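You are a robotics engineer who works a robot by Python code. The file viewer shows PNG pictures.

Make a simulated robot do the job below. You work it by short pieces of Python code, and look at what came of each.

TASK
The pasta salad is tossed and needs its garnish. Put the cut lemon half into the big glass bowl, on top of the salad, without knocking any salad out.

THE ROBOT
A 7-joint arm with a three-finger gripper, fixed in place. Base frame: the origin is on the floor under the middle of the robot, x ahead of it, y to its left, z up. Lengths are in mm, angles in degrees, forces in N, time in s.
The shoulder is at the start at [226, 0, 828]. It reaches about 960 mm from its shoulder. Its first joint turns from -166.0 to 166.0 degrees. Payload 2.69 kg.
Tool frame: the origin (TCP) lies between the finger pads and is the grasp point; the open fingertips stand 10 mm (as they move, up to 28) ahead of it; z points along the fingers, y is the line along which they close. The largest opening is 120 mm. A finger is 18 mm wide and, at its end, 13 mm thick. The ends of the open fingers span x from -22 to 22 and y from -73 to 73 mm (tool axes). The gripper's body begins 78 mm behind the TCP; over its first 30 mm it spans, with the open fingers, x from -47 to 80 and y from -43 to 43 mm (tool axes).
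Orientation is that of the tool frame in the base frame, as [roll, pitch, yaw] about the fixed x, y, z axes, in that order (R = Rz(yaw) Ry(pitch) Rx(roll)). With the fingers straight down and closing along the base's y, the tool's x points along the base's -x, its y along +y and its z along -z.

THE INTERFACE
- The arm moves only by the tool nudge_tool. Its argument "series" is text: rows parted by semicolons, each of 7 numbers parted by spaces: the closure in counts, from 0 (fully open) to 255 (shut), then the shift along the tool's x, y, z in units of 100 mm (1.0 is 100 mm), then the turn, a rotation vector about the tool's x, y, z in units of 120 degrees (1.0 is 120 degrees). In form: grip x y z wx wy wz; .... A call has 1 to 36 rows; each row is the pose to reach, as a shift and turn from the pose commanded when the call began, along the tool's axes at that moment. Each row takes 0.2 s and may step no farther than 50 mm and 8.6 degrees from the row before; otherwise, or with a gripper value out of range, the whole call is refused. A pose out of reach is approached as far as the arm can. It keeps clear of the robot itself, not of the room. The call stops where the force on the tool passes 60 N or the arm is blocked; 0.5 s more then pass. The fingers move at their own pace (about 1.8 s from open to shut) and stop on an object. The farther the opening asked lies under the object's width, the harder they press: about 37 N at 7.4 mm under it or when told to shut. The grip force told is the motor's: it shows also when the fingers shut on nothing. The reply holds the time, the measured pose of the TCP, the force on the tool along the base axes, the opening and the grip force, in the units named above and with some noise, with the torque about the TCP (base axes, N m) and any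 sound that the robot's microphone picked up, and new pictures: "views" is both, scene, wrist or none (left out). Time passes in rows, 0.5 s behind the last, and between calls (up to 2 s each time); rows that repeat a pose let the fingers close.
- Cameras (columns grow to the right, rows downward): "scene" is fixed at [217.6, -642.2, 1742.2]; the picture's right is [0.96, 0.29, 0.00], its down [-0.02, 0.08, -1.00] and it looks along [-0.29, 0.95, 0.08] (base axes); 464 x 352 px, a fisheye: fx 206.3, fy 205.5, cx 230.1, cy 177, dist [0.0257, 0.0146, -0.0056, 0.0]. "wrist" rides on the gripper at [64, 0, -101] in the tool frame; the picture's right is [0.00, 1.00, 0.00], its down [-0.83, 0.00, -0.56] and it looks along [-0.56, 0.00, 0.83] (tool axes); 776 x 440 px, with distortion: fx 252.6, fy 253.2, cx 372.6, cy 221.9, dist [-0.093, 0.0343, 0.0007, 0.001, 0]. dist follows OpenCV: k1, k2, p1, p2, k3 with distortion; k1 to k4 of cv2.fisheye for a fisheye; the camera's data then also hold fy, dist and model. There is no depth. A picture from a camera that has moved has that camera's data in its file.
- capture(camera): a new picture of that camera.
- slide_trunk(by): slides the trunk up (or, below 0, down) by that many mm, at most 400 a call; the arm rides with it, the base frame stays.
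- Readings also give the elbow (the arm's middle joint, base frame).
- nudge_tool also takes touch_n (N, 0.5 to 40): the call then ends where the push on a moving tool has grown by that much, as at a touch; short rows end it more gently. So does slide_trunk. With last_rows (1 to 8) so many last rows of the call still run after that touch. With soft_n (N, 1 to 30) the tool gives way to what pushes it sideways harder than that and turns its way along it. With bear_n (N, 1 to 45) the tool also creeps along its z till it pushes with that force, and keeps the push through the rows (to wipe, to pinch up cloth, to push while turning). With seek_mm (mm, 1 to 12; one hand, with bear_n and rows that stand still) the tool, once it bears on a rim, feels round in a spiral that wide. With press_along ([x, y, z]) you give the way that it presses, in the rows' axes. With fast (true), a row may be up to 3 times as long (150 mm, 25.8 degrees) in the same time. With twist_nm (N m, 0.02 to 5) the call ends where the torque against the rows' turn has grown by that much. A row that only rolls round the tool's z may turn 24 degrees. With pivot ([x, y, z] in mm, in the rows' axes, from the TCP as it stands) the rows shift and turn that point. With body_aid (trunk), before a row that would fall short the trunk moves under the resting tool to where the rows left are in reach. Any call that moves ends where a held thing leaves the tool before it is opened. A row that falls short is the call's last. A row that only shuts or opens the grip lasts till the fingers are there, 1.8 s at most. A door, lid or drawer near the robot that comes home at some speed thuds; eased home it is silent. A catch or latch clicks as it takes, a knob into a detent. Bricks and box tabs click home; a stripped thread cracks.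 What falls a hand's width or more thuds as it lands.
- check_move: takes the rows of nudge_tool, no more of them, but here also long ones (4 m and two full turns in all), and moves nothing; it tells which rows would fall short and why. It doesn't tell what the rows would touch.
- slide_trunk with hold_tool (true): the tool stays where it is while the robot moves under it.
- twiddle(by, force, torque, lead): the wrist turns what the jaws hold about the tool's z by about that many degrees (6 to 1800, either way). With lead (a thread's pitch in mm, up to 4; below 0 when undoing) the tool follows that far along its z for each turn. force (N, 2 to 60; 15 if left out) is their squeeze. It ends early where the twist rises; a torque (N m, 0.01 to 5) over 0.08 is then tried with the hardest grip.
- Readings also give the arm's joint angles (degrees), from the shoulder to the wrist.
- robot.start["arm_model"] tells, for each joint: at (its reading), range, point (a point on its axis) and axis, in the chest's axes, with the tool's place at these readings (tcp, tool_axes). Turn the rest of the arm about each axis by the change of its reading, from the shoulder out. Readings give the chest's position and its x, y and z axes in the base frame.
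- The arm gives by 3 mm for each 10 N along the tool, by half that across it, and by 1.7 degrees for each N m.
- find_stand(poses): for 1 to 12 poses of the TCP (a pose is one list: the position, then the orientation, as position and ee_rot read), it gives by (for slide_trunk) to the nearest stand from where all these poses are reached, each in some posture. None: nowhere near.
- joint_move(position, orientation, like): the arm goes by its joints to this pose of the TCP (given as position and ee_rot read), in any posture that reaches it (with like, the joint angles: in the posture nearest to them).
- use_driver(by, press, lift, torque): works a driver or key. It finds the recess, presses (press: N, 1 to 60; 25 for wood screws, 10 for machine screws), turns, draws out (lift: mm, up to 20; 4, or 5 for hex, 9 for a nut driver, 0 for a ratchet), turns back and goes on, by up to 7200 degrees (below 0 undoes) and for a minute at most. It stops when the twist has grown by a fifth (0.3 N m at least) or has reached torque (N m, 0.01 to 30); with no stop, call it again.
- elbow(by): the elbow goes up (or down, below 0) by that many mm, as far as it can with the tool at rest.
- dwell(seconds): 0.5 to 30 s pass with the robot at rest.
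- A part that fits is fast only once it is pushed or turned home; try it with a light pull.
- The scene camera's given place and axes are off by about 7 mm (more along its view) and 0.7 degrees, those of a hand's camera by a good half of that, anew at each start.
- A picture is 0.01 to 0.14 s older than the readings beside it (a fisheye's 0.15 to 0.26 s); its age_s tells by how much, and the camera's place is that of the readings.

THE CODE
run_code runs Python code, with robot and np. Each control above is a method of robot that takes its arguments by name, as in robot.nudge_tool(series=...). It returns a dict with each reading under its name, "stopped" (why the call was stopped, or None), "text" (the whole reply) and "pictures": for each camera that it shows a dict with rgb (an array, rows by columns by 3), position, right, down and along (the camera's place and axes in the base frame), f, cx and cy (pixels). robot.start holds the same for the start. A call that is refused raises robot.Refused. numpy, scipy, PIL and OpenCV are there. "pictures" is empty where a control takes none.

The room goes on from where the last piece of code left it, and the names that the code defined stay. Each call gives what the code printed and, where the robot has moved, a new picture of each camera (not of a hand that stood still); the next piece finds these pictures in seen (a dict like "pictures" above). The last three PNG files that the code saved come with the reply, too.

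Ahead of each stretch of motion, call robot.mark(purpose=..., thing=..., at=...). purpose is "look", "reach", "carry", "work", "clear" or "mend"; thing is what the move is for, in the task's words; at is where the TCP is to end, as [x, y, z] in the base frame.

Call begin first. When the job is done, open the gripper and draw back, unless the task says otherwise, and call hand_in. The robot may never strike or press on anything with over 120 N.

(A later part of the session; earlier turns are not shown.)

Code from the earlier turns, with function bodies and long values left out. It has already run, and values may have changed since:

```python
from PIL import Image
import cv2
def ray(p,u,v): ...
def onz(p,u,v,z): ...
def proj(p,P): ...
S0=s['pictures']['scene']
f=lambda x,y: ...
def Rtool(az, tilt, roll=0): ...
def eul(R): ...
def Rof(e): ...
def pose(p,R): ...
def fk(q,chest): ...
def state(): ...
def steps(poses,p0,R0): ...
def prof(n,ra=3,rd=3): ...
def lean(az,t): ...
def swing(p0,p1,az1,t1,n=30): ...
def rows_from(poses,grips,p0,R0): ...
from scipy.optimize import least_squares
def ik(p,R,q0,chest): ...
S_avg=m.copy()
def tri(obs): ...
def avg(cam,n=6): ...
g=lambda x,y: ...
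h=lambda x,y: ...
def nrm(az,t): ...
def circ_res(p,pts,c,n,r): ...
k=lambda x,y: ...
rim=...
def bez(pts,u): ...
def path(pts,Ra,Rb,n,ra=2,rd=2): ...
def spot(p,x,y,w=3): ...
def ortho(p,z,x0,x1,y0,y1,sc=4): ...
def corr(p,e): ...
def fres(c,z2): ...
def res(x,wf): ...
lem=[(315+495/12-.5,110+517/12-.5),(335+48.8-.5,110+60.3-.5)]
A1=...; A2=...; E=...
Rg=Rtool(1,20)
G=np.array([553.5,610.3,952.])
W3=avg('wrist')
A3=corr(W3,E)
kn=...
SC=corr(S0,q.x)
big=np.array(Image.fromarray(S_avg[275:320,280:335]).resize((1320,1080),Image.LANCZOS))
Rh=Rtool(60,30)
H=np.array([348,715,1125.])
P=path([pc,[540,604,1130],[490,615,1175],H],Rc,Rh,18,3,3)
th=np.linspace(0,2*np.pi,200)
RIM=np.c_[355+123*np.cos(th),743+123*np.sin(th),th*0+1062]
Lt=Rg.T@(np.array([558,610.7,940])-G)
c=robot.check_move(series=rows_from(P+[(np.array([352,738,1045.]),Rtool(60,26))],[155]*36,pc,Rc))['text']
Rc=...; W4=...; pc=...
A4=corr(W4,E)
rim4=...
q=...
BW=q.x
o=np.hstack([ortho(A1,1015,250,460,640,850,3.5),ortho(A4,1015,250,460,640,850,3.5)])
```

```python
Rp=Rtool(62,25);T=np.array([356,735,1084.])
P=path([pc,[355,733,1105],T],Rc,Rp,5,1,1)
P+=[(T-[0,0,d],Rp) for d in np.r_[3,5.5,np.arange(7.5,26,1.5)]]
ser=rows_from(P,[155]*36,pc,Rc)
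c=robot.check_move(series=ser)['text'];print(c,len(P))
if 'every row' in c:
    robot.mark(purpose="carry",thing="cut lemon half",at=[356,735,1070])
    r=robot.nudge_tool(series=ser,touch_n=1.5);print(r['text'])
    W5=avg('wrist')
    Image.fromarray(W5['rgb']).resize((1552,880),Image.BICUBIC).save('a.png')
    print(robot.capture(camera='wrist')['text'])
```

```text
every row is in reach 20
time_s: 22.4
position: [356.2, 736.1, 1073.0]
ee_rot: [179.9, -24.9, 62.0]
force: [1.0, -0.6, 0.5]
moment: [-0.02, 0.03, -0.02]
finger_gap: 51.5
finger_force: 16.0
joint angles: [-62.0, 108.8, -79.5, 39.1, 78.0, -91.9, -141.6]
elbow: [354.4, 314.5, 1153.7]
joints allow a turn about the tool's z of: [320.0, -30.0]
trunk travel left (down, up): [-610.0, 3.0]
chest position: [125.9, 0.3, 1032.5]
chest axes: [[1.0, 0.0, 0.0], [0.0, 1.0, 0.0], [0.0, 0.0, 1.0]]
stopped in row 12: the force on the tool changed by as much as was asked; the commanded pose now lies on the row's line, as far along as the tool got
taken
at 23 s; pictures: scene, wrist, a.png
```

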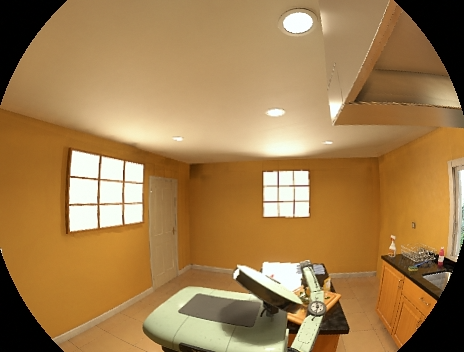

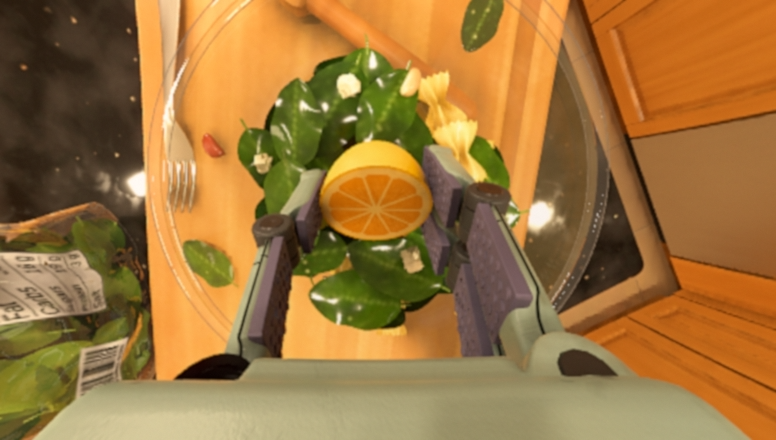

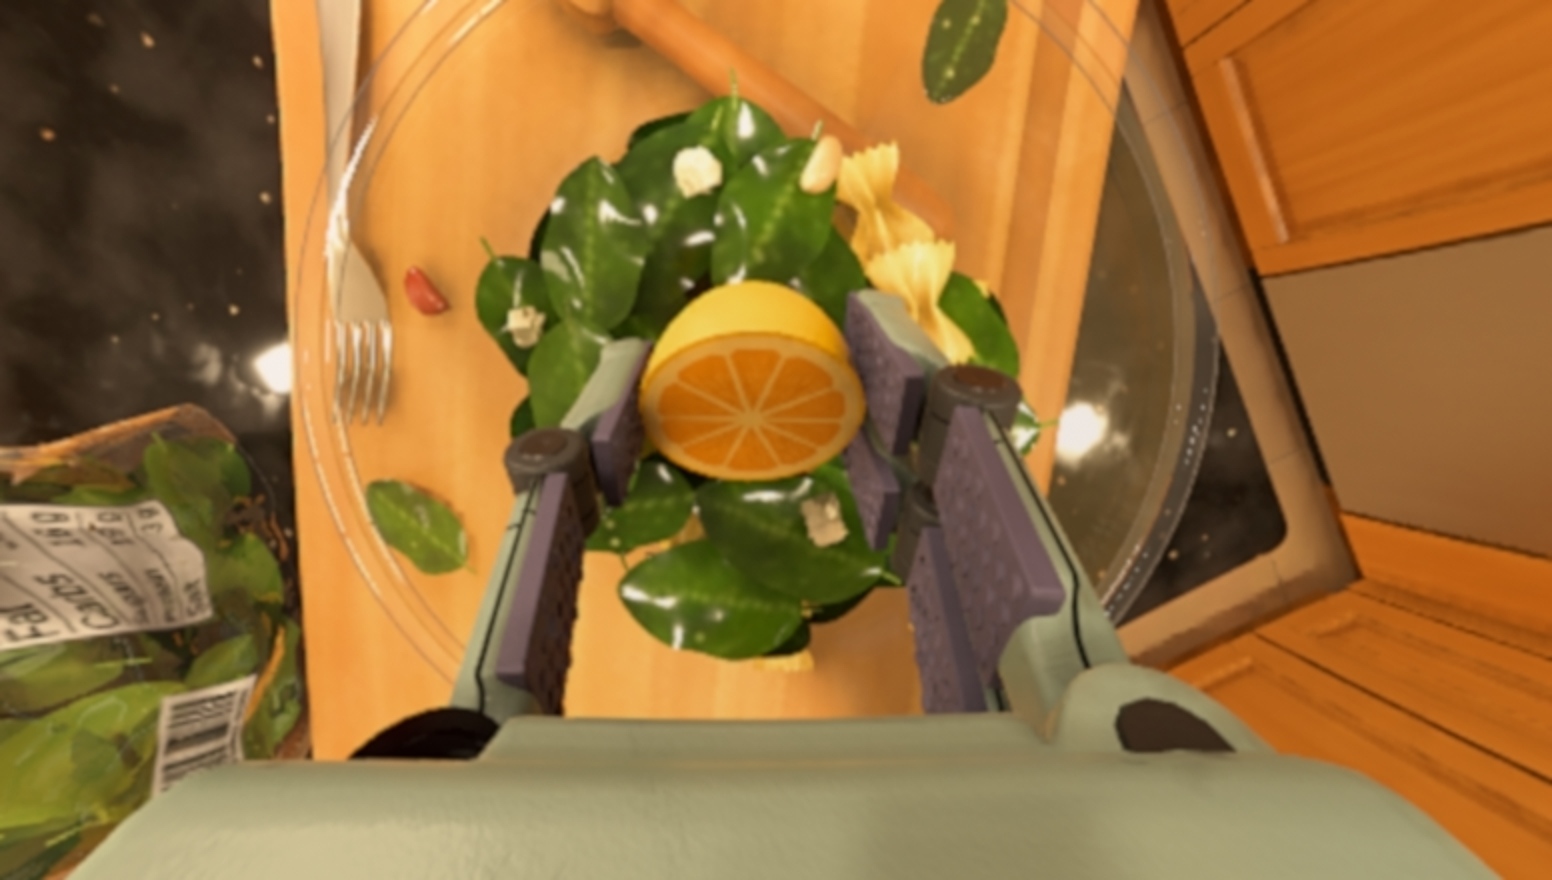

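```python
OUT=np.array([335,630,1190.])
robot.mark(purpose="clear",thing="cut lemon half",at=OUT.tolist())
r=robot.nudge_tool(series="; ".join(f"{g_} 0 0 0 0 0 0" for g_ in (146,138,130,116,100)));print(r['text'])
W6=avg('wrist')
Image.fromarray(W6['rgb']).resize((1552,880),Image.BICUBIC).save('a.png')
```

```text
time_s: 24.1
position: [356.7, 736.2, 1073.1]
ee_rot: [179.9, -24.8, 62.0]
force: [-0.2, 0.1, -0.1]
mean force: [-0.1, 0.01, 0.2]
moment: [0.04, 0.0, -0.01]
finger_gap: 72.7
finger_force: 0.1
joint angles: [-62.1, 108.8, -79.5, 38.9, 78.0, -92.0, -141.7]
elbow: [354.4, 314.5, 1153.7]
joints allow a turn about the tool's z of: [320.0, -30.0]
trunk travel left (down, up): [-610.0, 3.0]
chest position: [125.9, 0.3, 1032.5]
chest axes: [[1.0, 0.0, 0.0], [0.0, 1.0, 0.0], [0.0, 0.0, 1.0]]
at 24 s; pictures: scene, wrist, a.png
```

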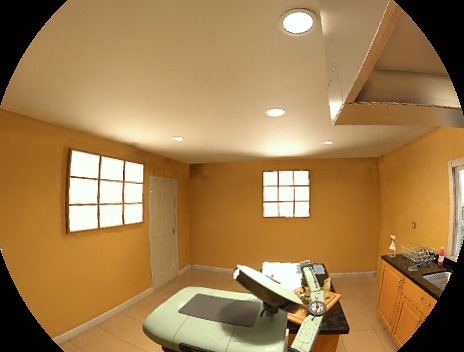

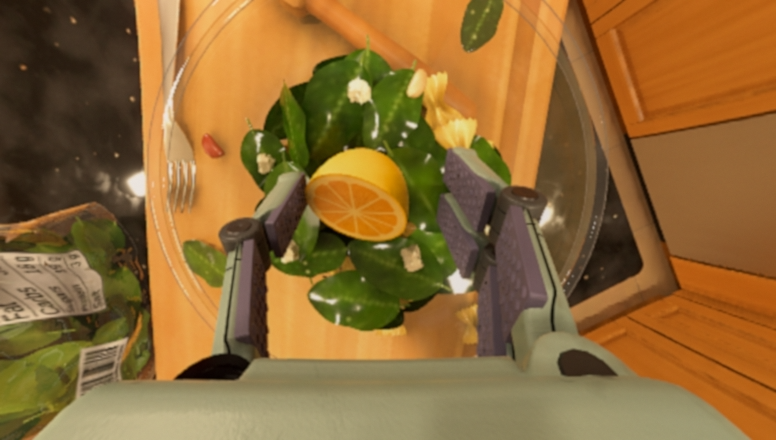

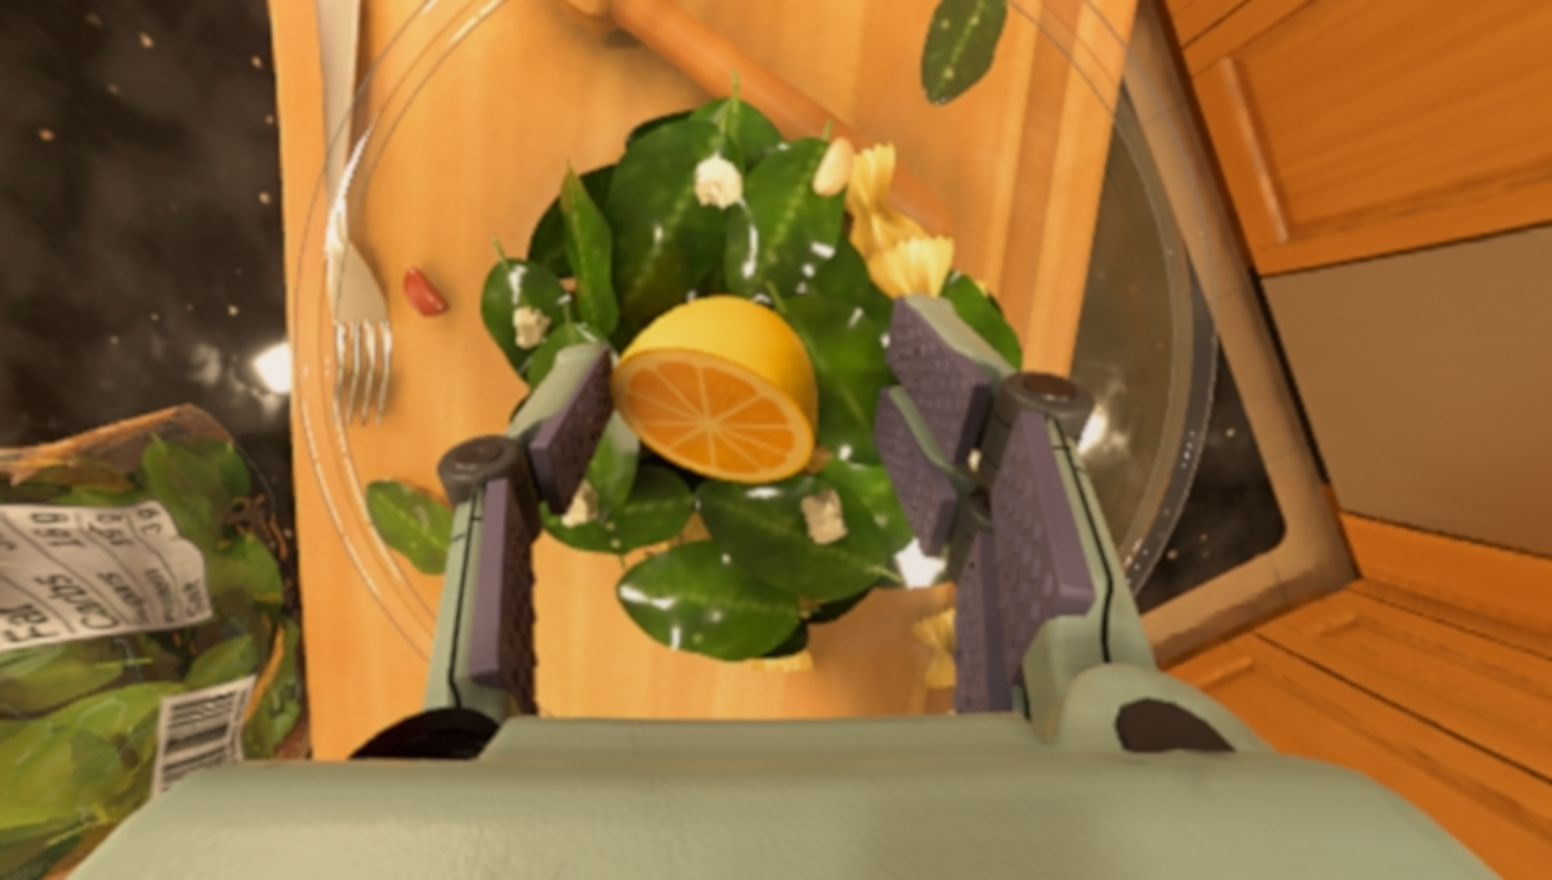

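```python
pc=np.array(r['position']);Rc=Rp
Ro=Rtool(62,38)
P=path([pc,pc-90*Rc[:,2],OUT],Rc,Ro,11,4,2)
P=[(pc-1.5*Rc[:,2],Rc)]+P
gr=np.r_[85,70,50,30,10,np.zeros(7)]
ser=rows_from(P,gr,pc,Rc)
c=robot.check_move(series=ser)['text'];print(c,steps(P,pc,Rc))
if 'every row' in c:
    r=robot.nudge_tool(series=ser);print(r['text'])
    W7=avg('wrist');S7=avg('scene')
    Image.fromarray(W7['rgb']).resize((1552,880),Image.BICUBIC).save('a.png')
    Image.fromarray(S7['rgb'][250:340,270:360]).resize((1080,1080),Image.LANCZOS).save('b.png')
```

```text
every row is in reach (np.float64(20.6), np.float64(1.63))
time_s: 28.9
position: [334.1, 629.9, 1190.2]
ee_rot: [-179.8, -37.9, 61.8]
force: [0.3, 0.1, -0.4]
moment: [-0.02, -0.02, 0.0]
finger_gap: 119.5
finger_force: 0.1
joint angles: [-42.4, 115.2, -65.8, 76.3, 76.5, -98.9, -123.8]
elbow: [439.7, 239.7, 1199.9]
joints allow a turn about the tool's z of: [300.0, -50.0]
trunk travel left (down, up): [-610.0, 3.0]
chest position: [125.4, 0.4, 1032.4]
chest axes: [[1.0, 0.0, -0.0001], [0.0, 1.0, 0.0001], [0.0001, -0.0001, 1.0]]
at 29 s; pictures: scene, wrist, a.png, b.png
```

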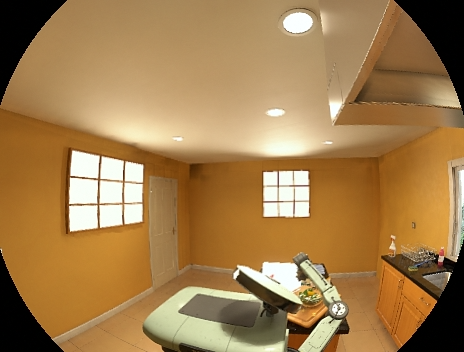

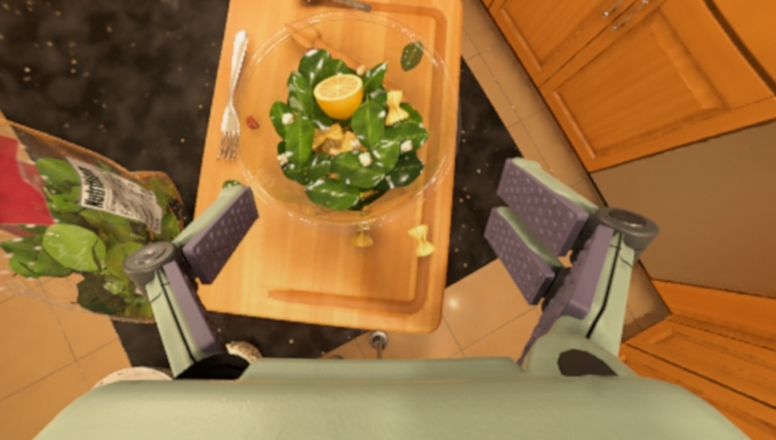

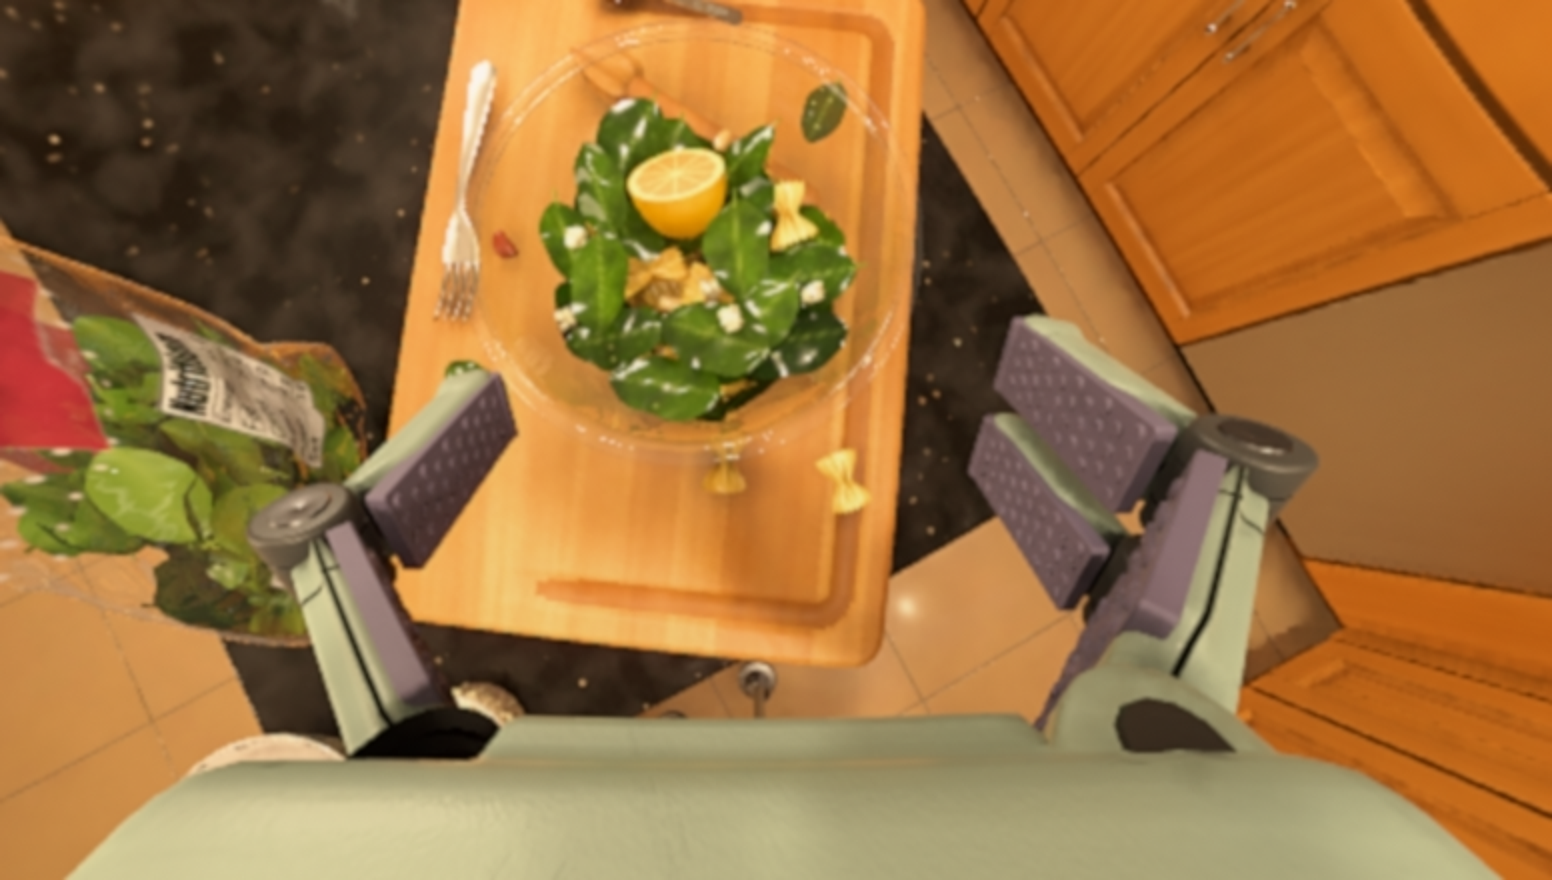

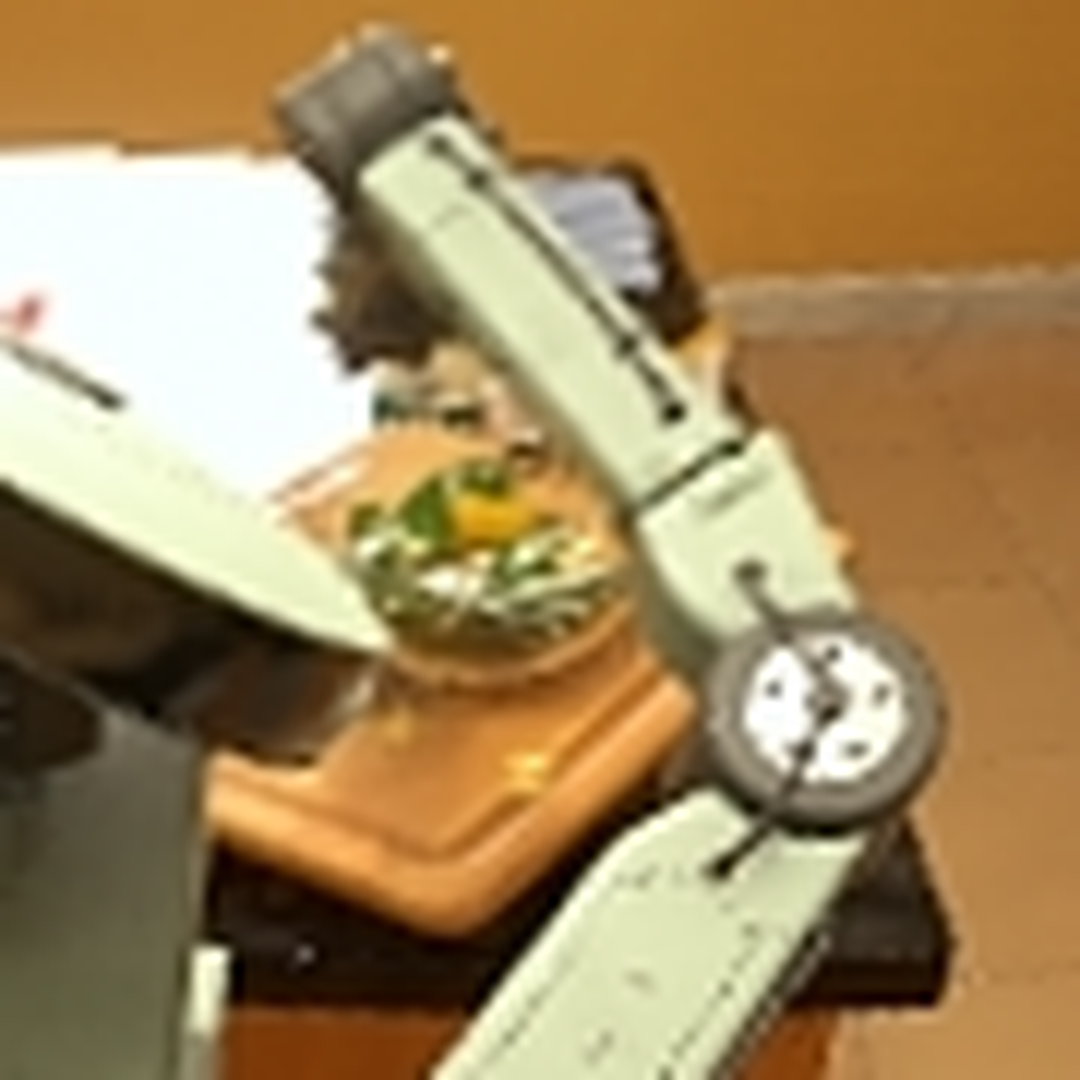

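```python
r=robot.dwell(seconds=1.5);print(r['text'])
W8=avg('wrist');A8=corr(W8,E)
d=np.abs(W8['rgb'].astype(int)-W7['rgb'])[40:220,260:440];print(d.mean(),d.max())
print('lemon',tri([(A8,h(678,195)),(SC,(270+495/12-.5,250+515/12-.5))]))
im=np.array(Image.fromarray(W8['rgb'][0:280,200:480]).resize((1120,1120),Image.BICUBIC))
for u in (proj(A8,np.c_[BW[0]+BW[3]*np.cos(th),BW[1]+BW[3]*np.sin(th),th*0+BW[2]])[::5]+.5-[200,0])*4: cv2.circle(im,tuple(int(a) for a in u),2,(0,0,255),-1)
Image.fromarray(im).save('a.png')
```

```text
time_s: 30.4
position: [334.2, 630.4, 1190.0]
ee_rot: [-179.9, -37.8, 61.8]
force: [0.4, 0.1, 0.6]
mean force: [0.04, 0.01, -0.18]
moment: [0.03, 0.0, -0.01]
finger_gap: 119.5
finger_force: 0.1
joint angles: [-42.5, 115.2, -65.9, 76.1, 76.5, -99.0, -123.9]
elbow: [443.2, 238.9, 1201.6]
trunk travel left (down, up): [-610.0, 3.0]
chest position: [125.3, 0.5, 1032.4]
chest axes: [[1.0, 0.0, 0.0], [0.0, 1.0, 0.0], [0.0, 0.0, 1.0]]
4.7459053497942385 70
lemon (array([ 368.5,  778.2, 1029.7]), [0.1, 0.1])
at 30 s; pictures: scene, wrist, a.png
```

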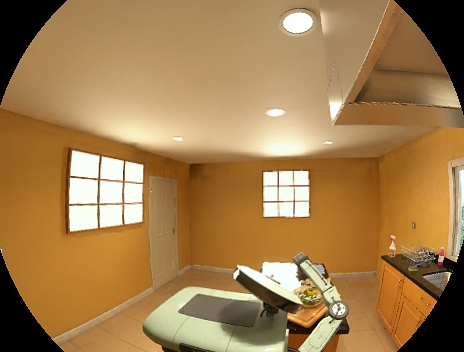

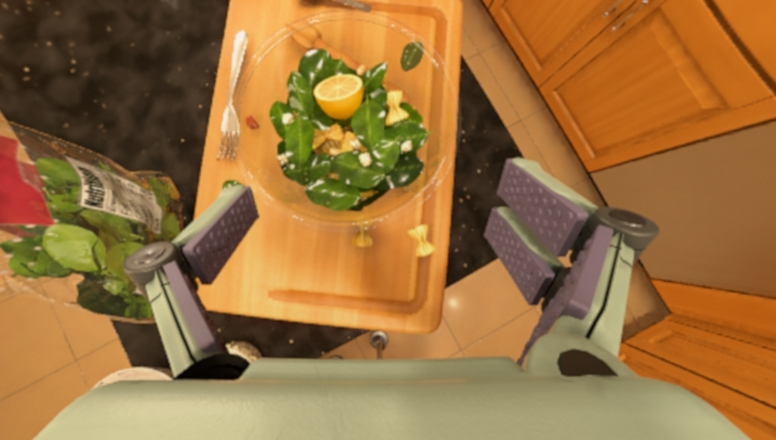

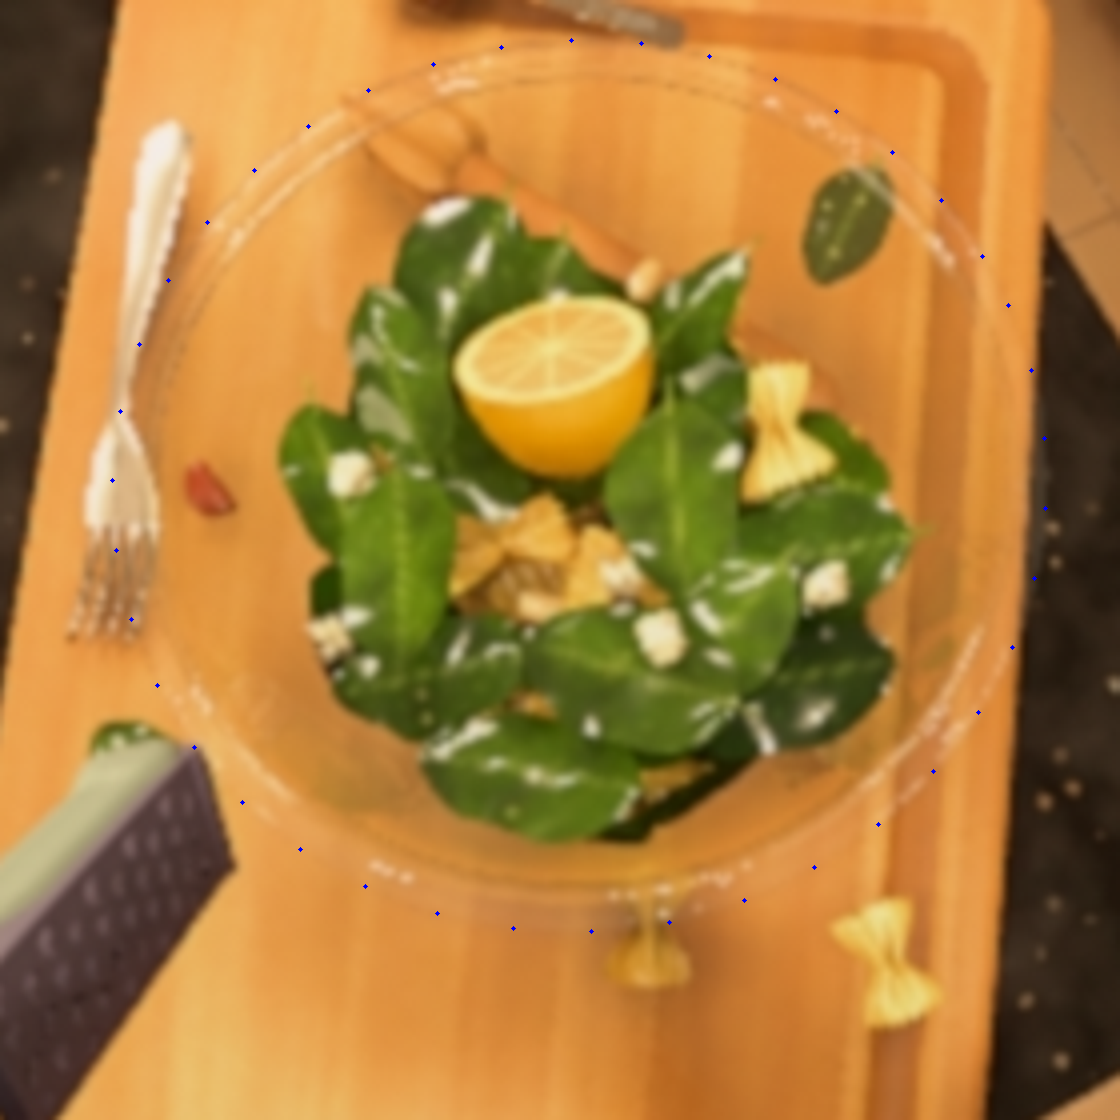

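Request:
hand_in()

```text
Handed in.
```

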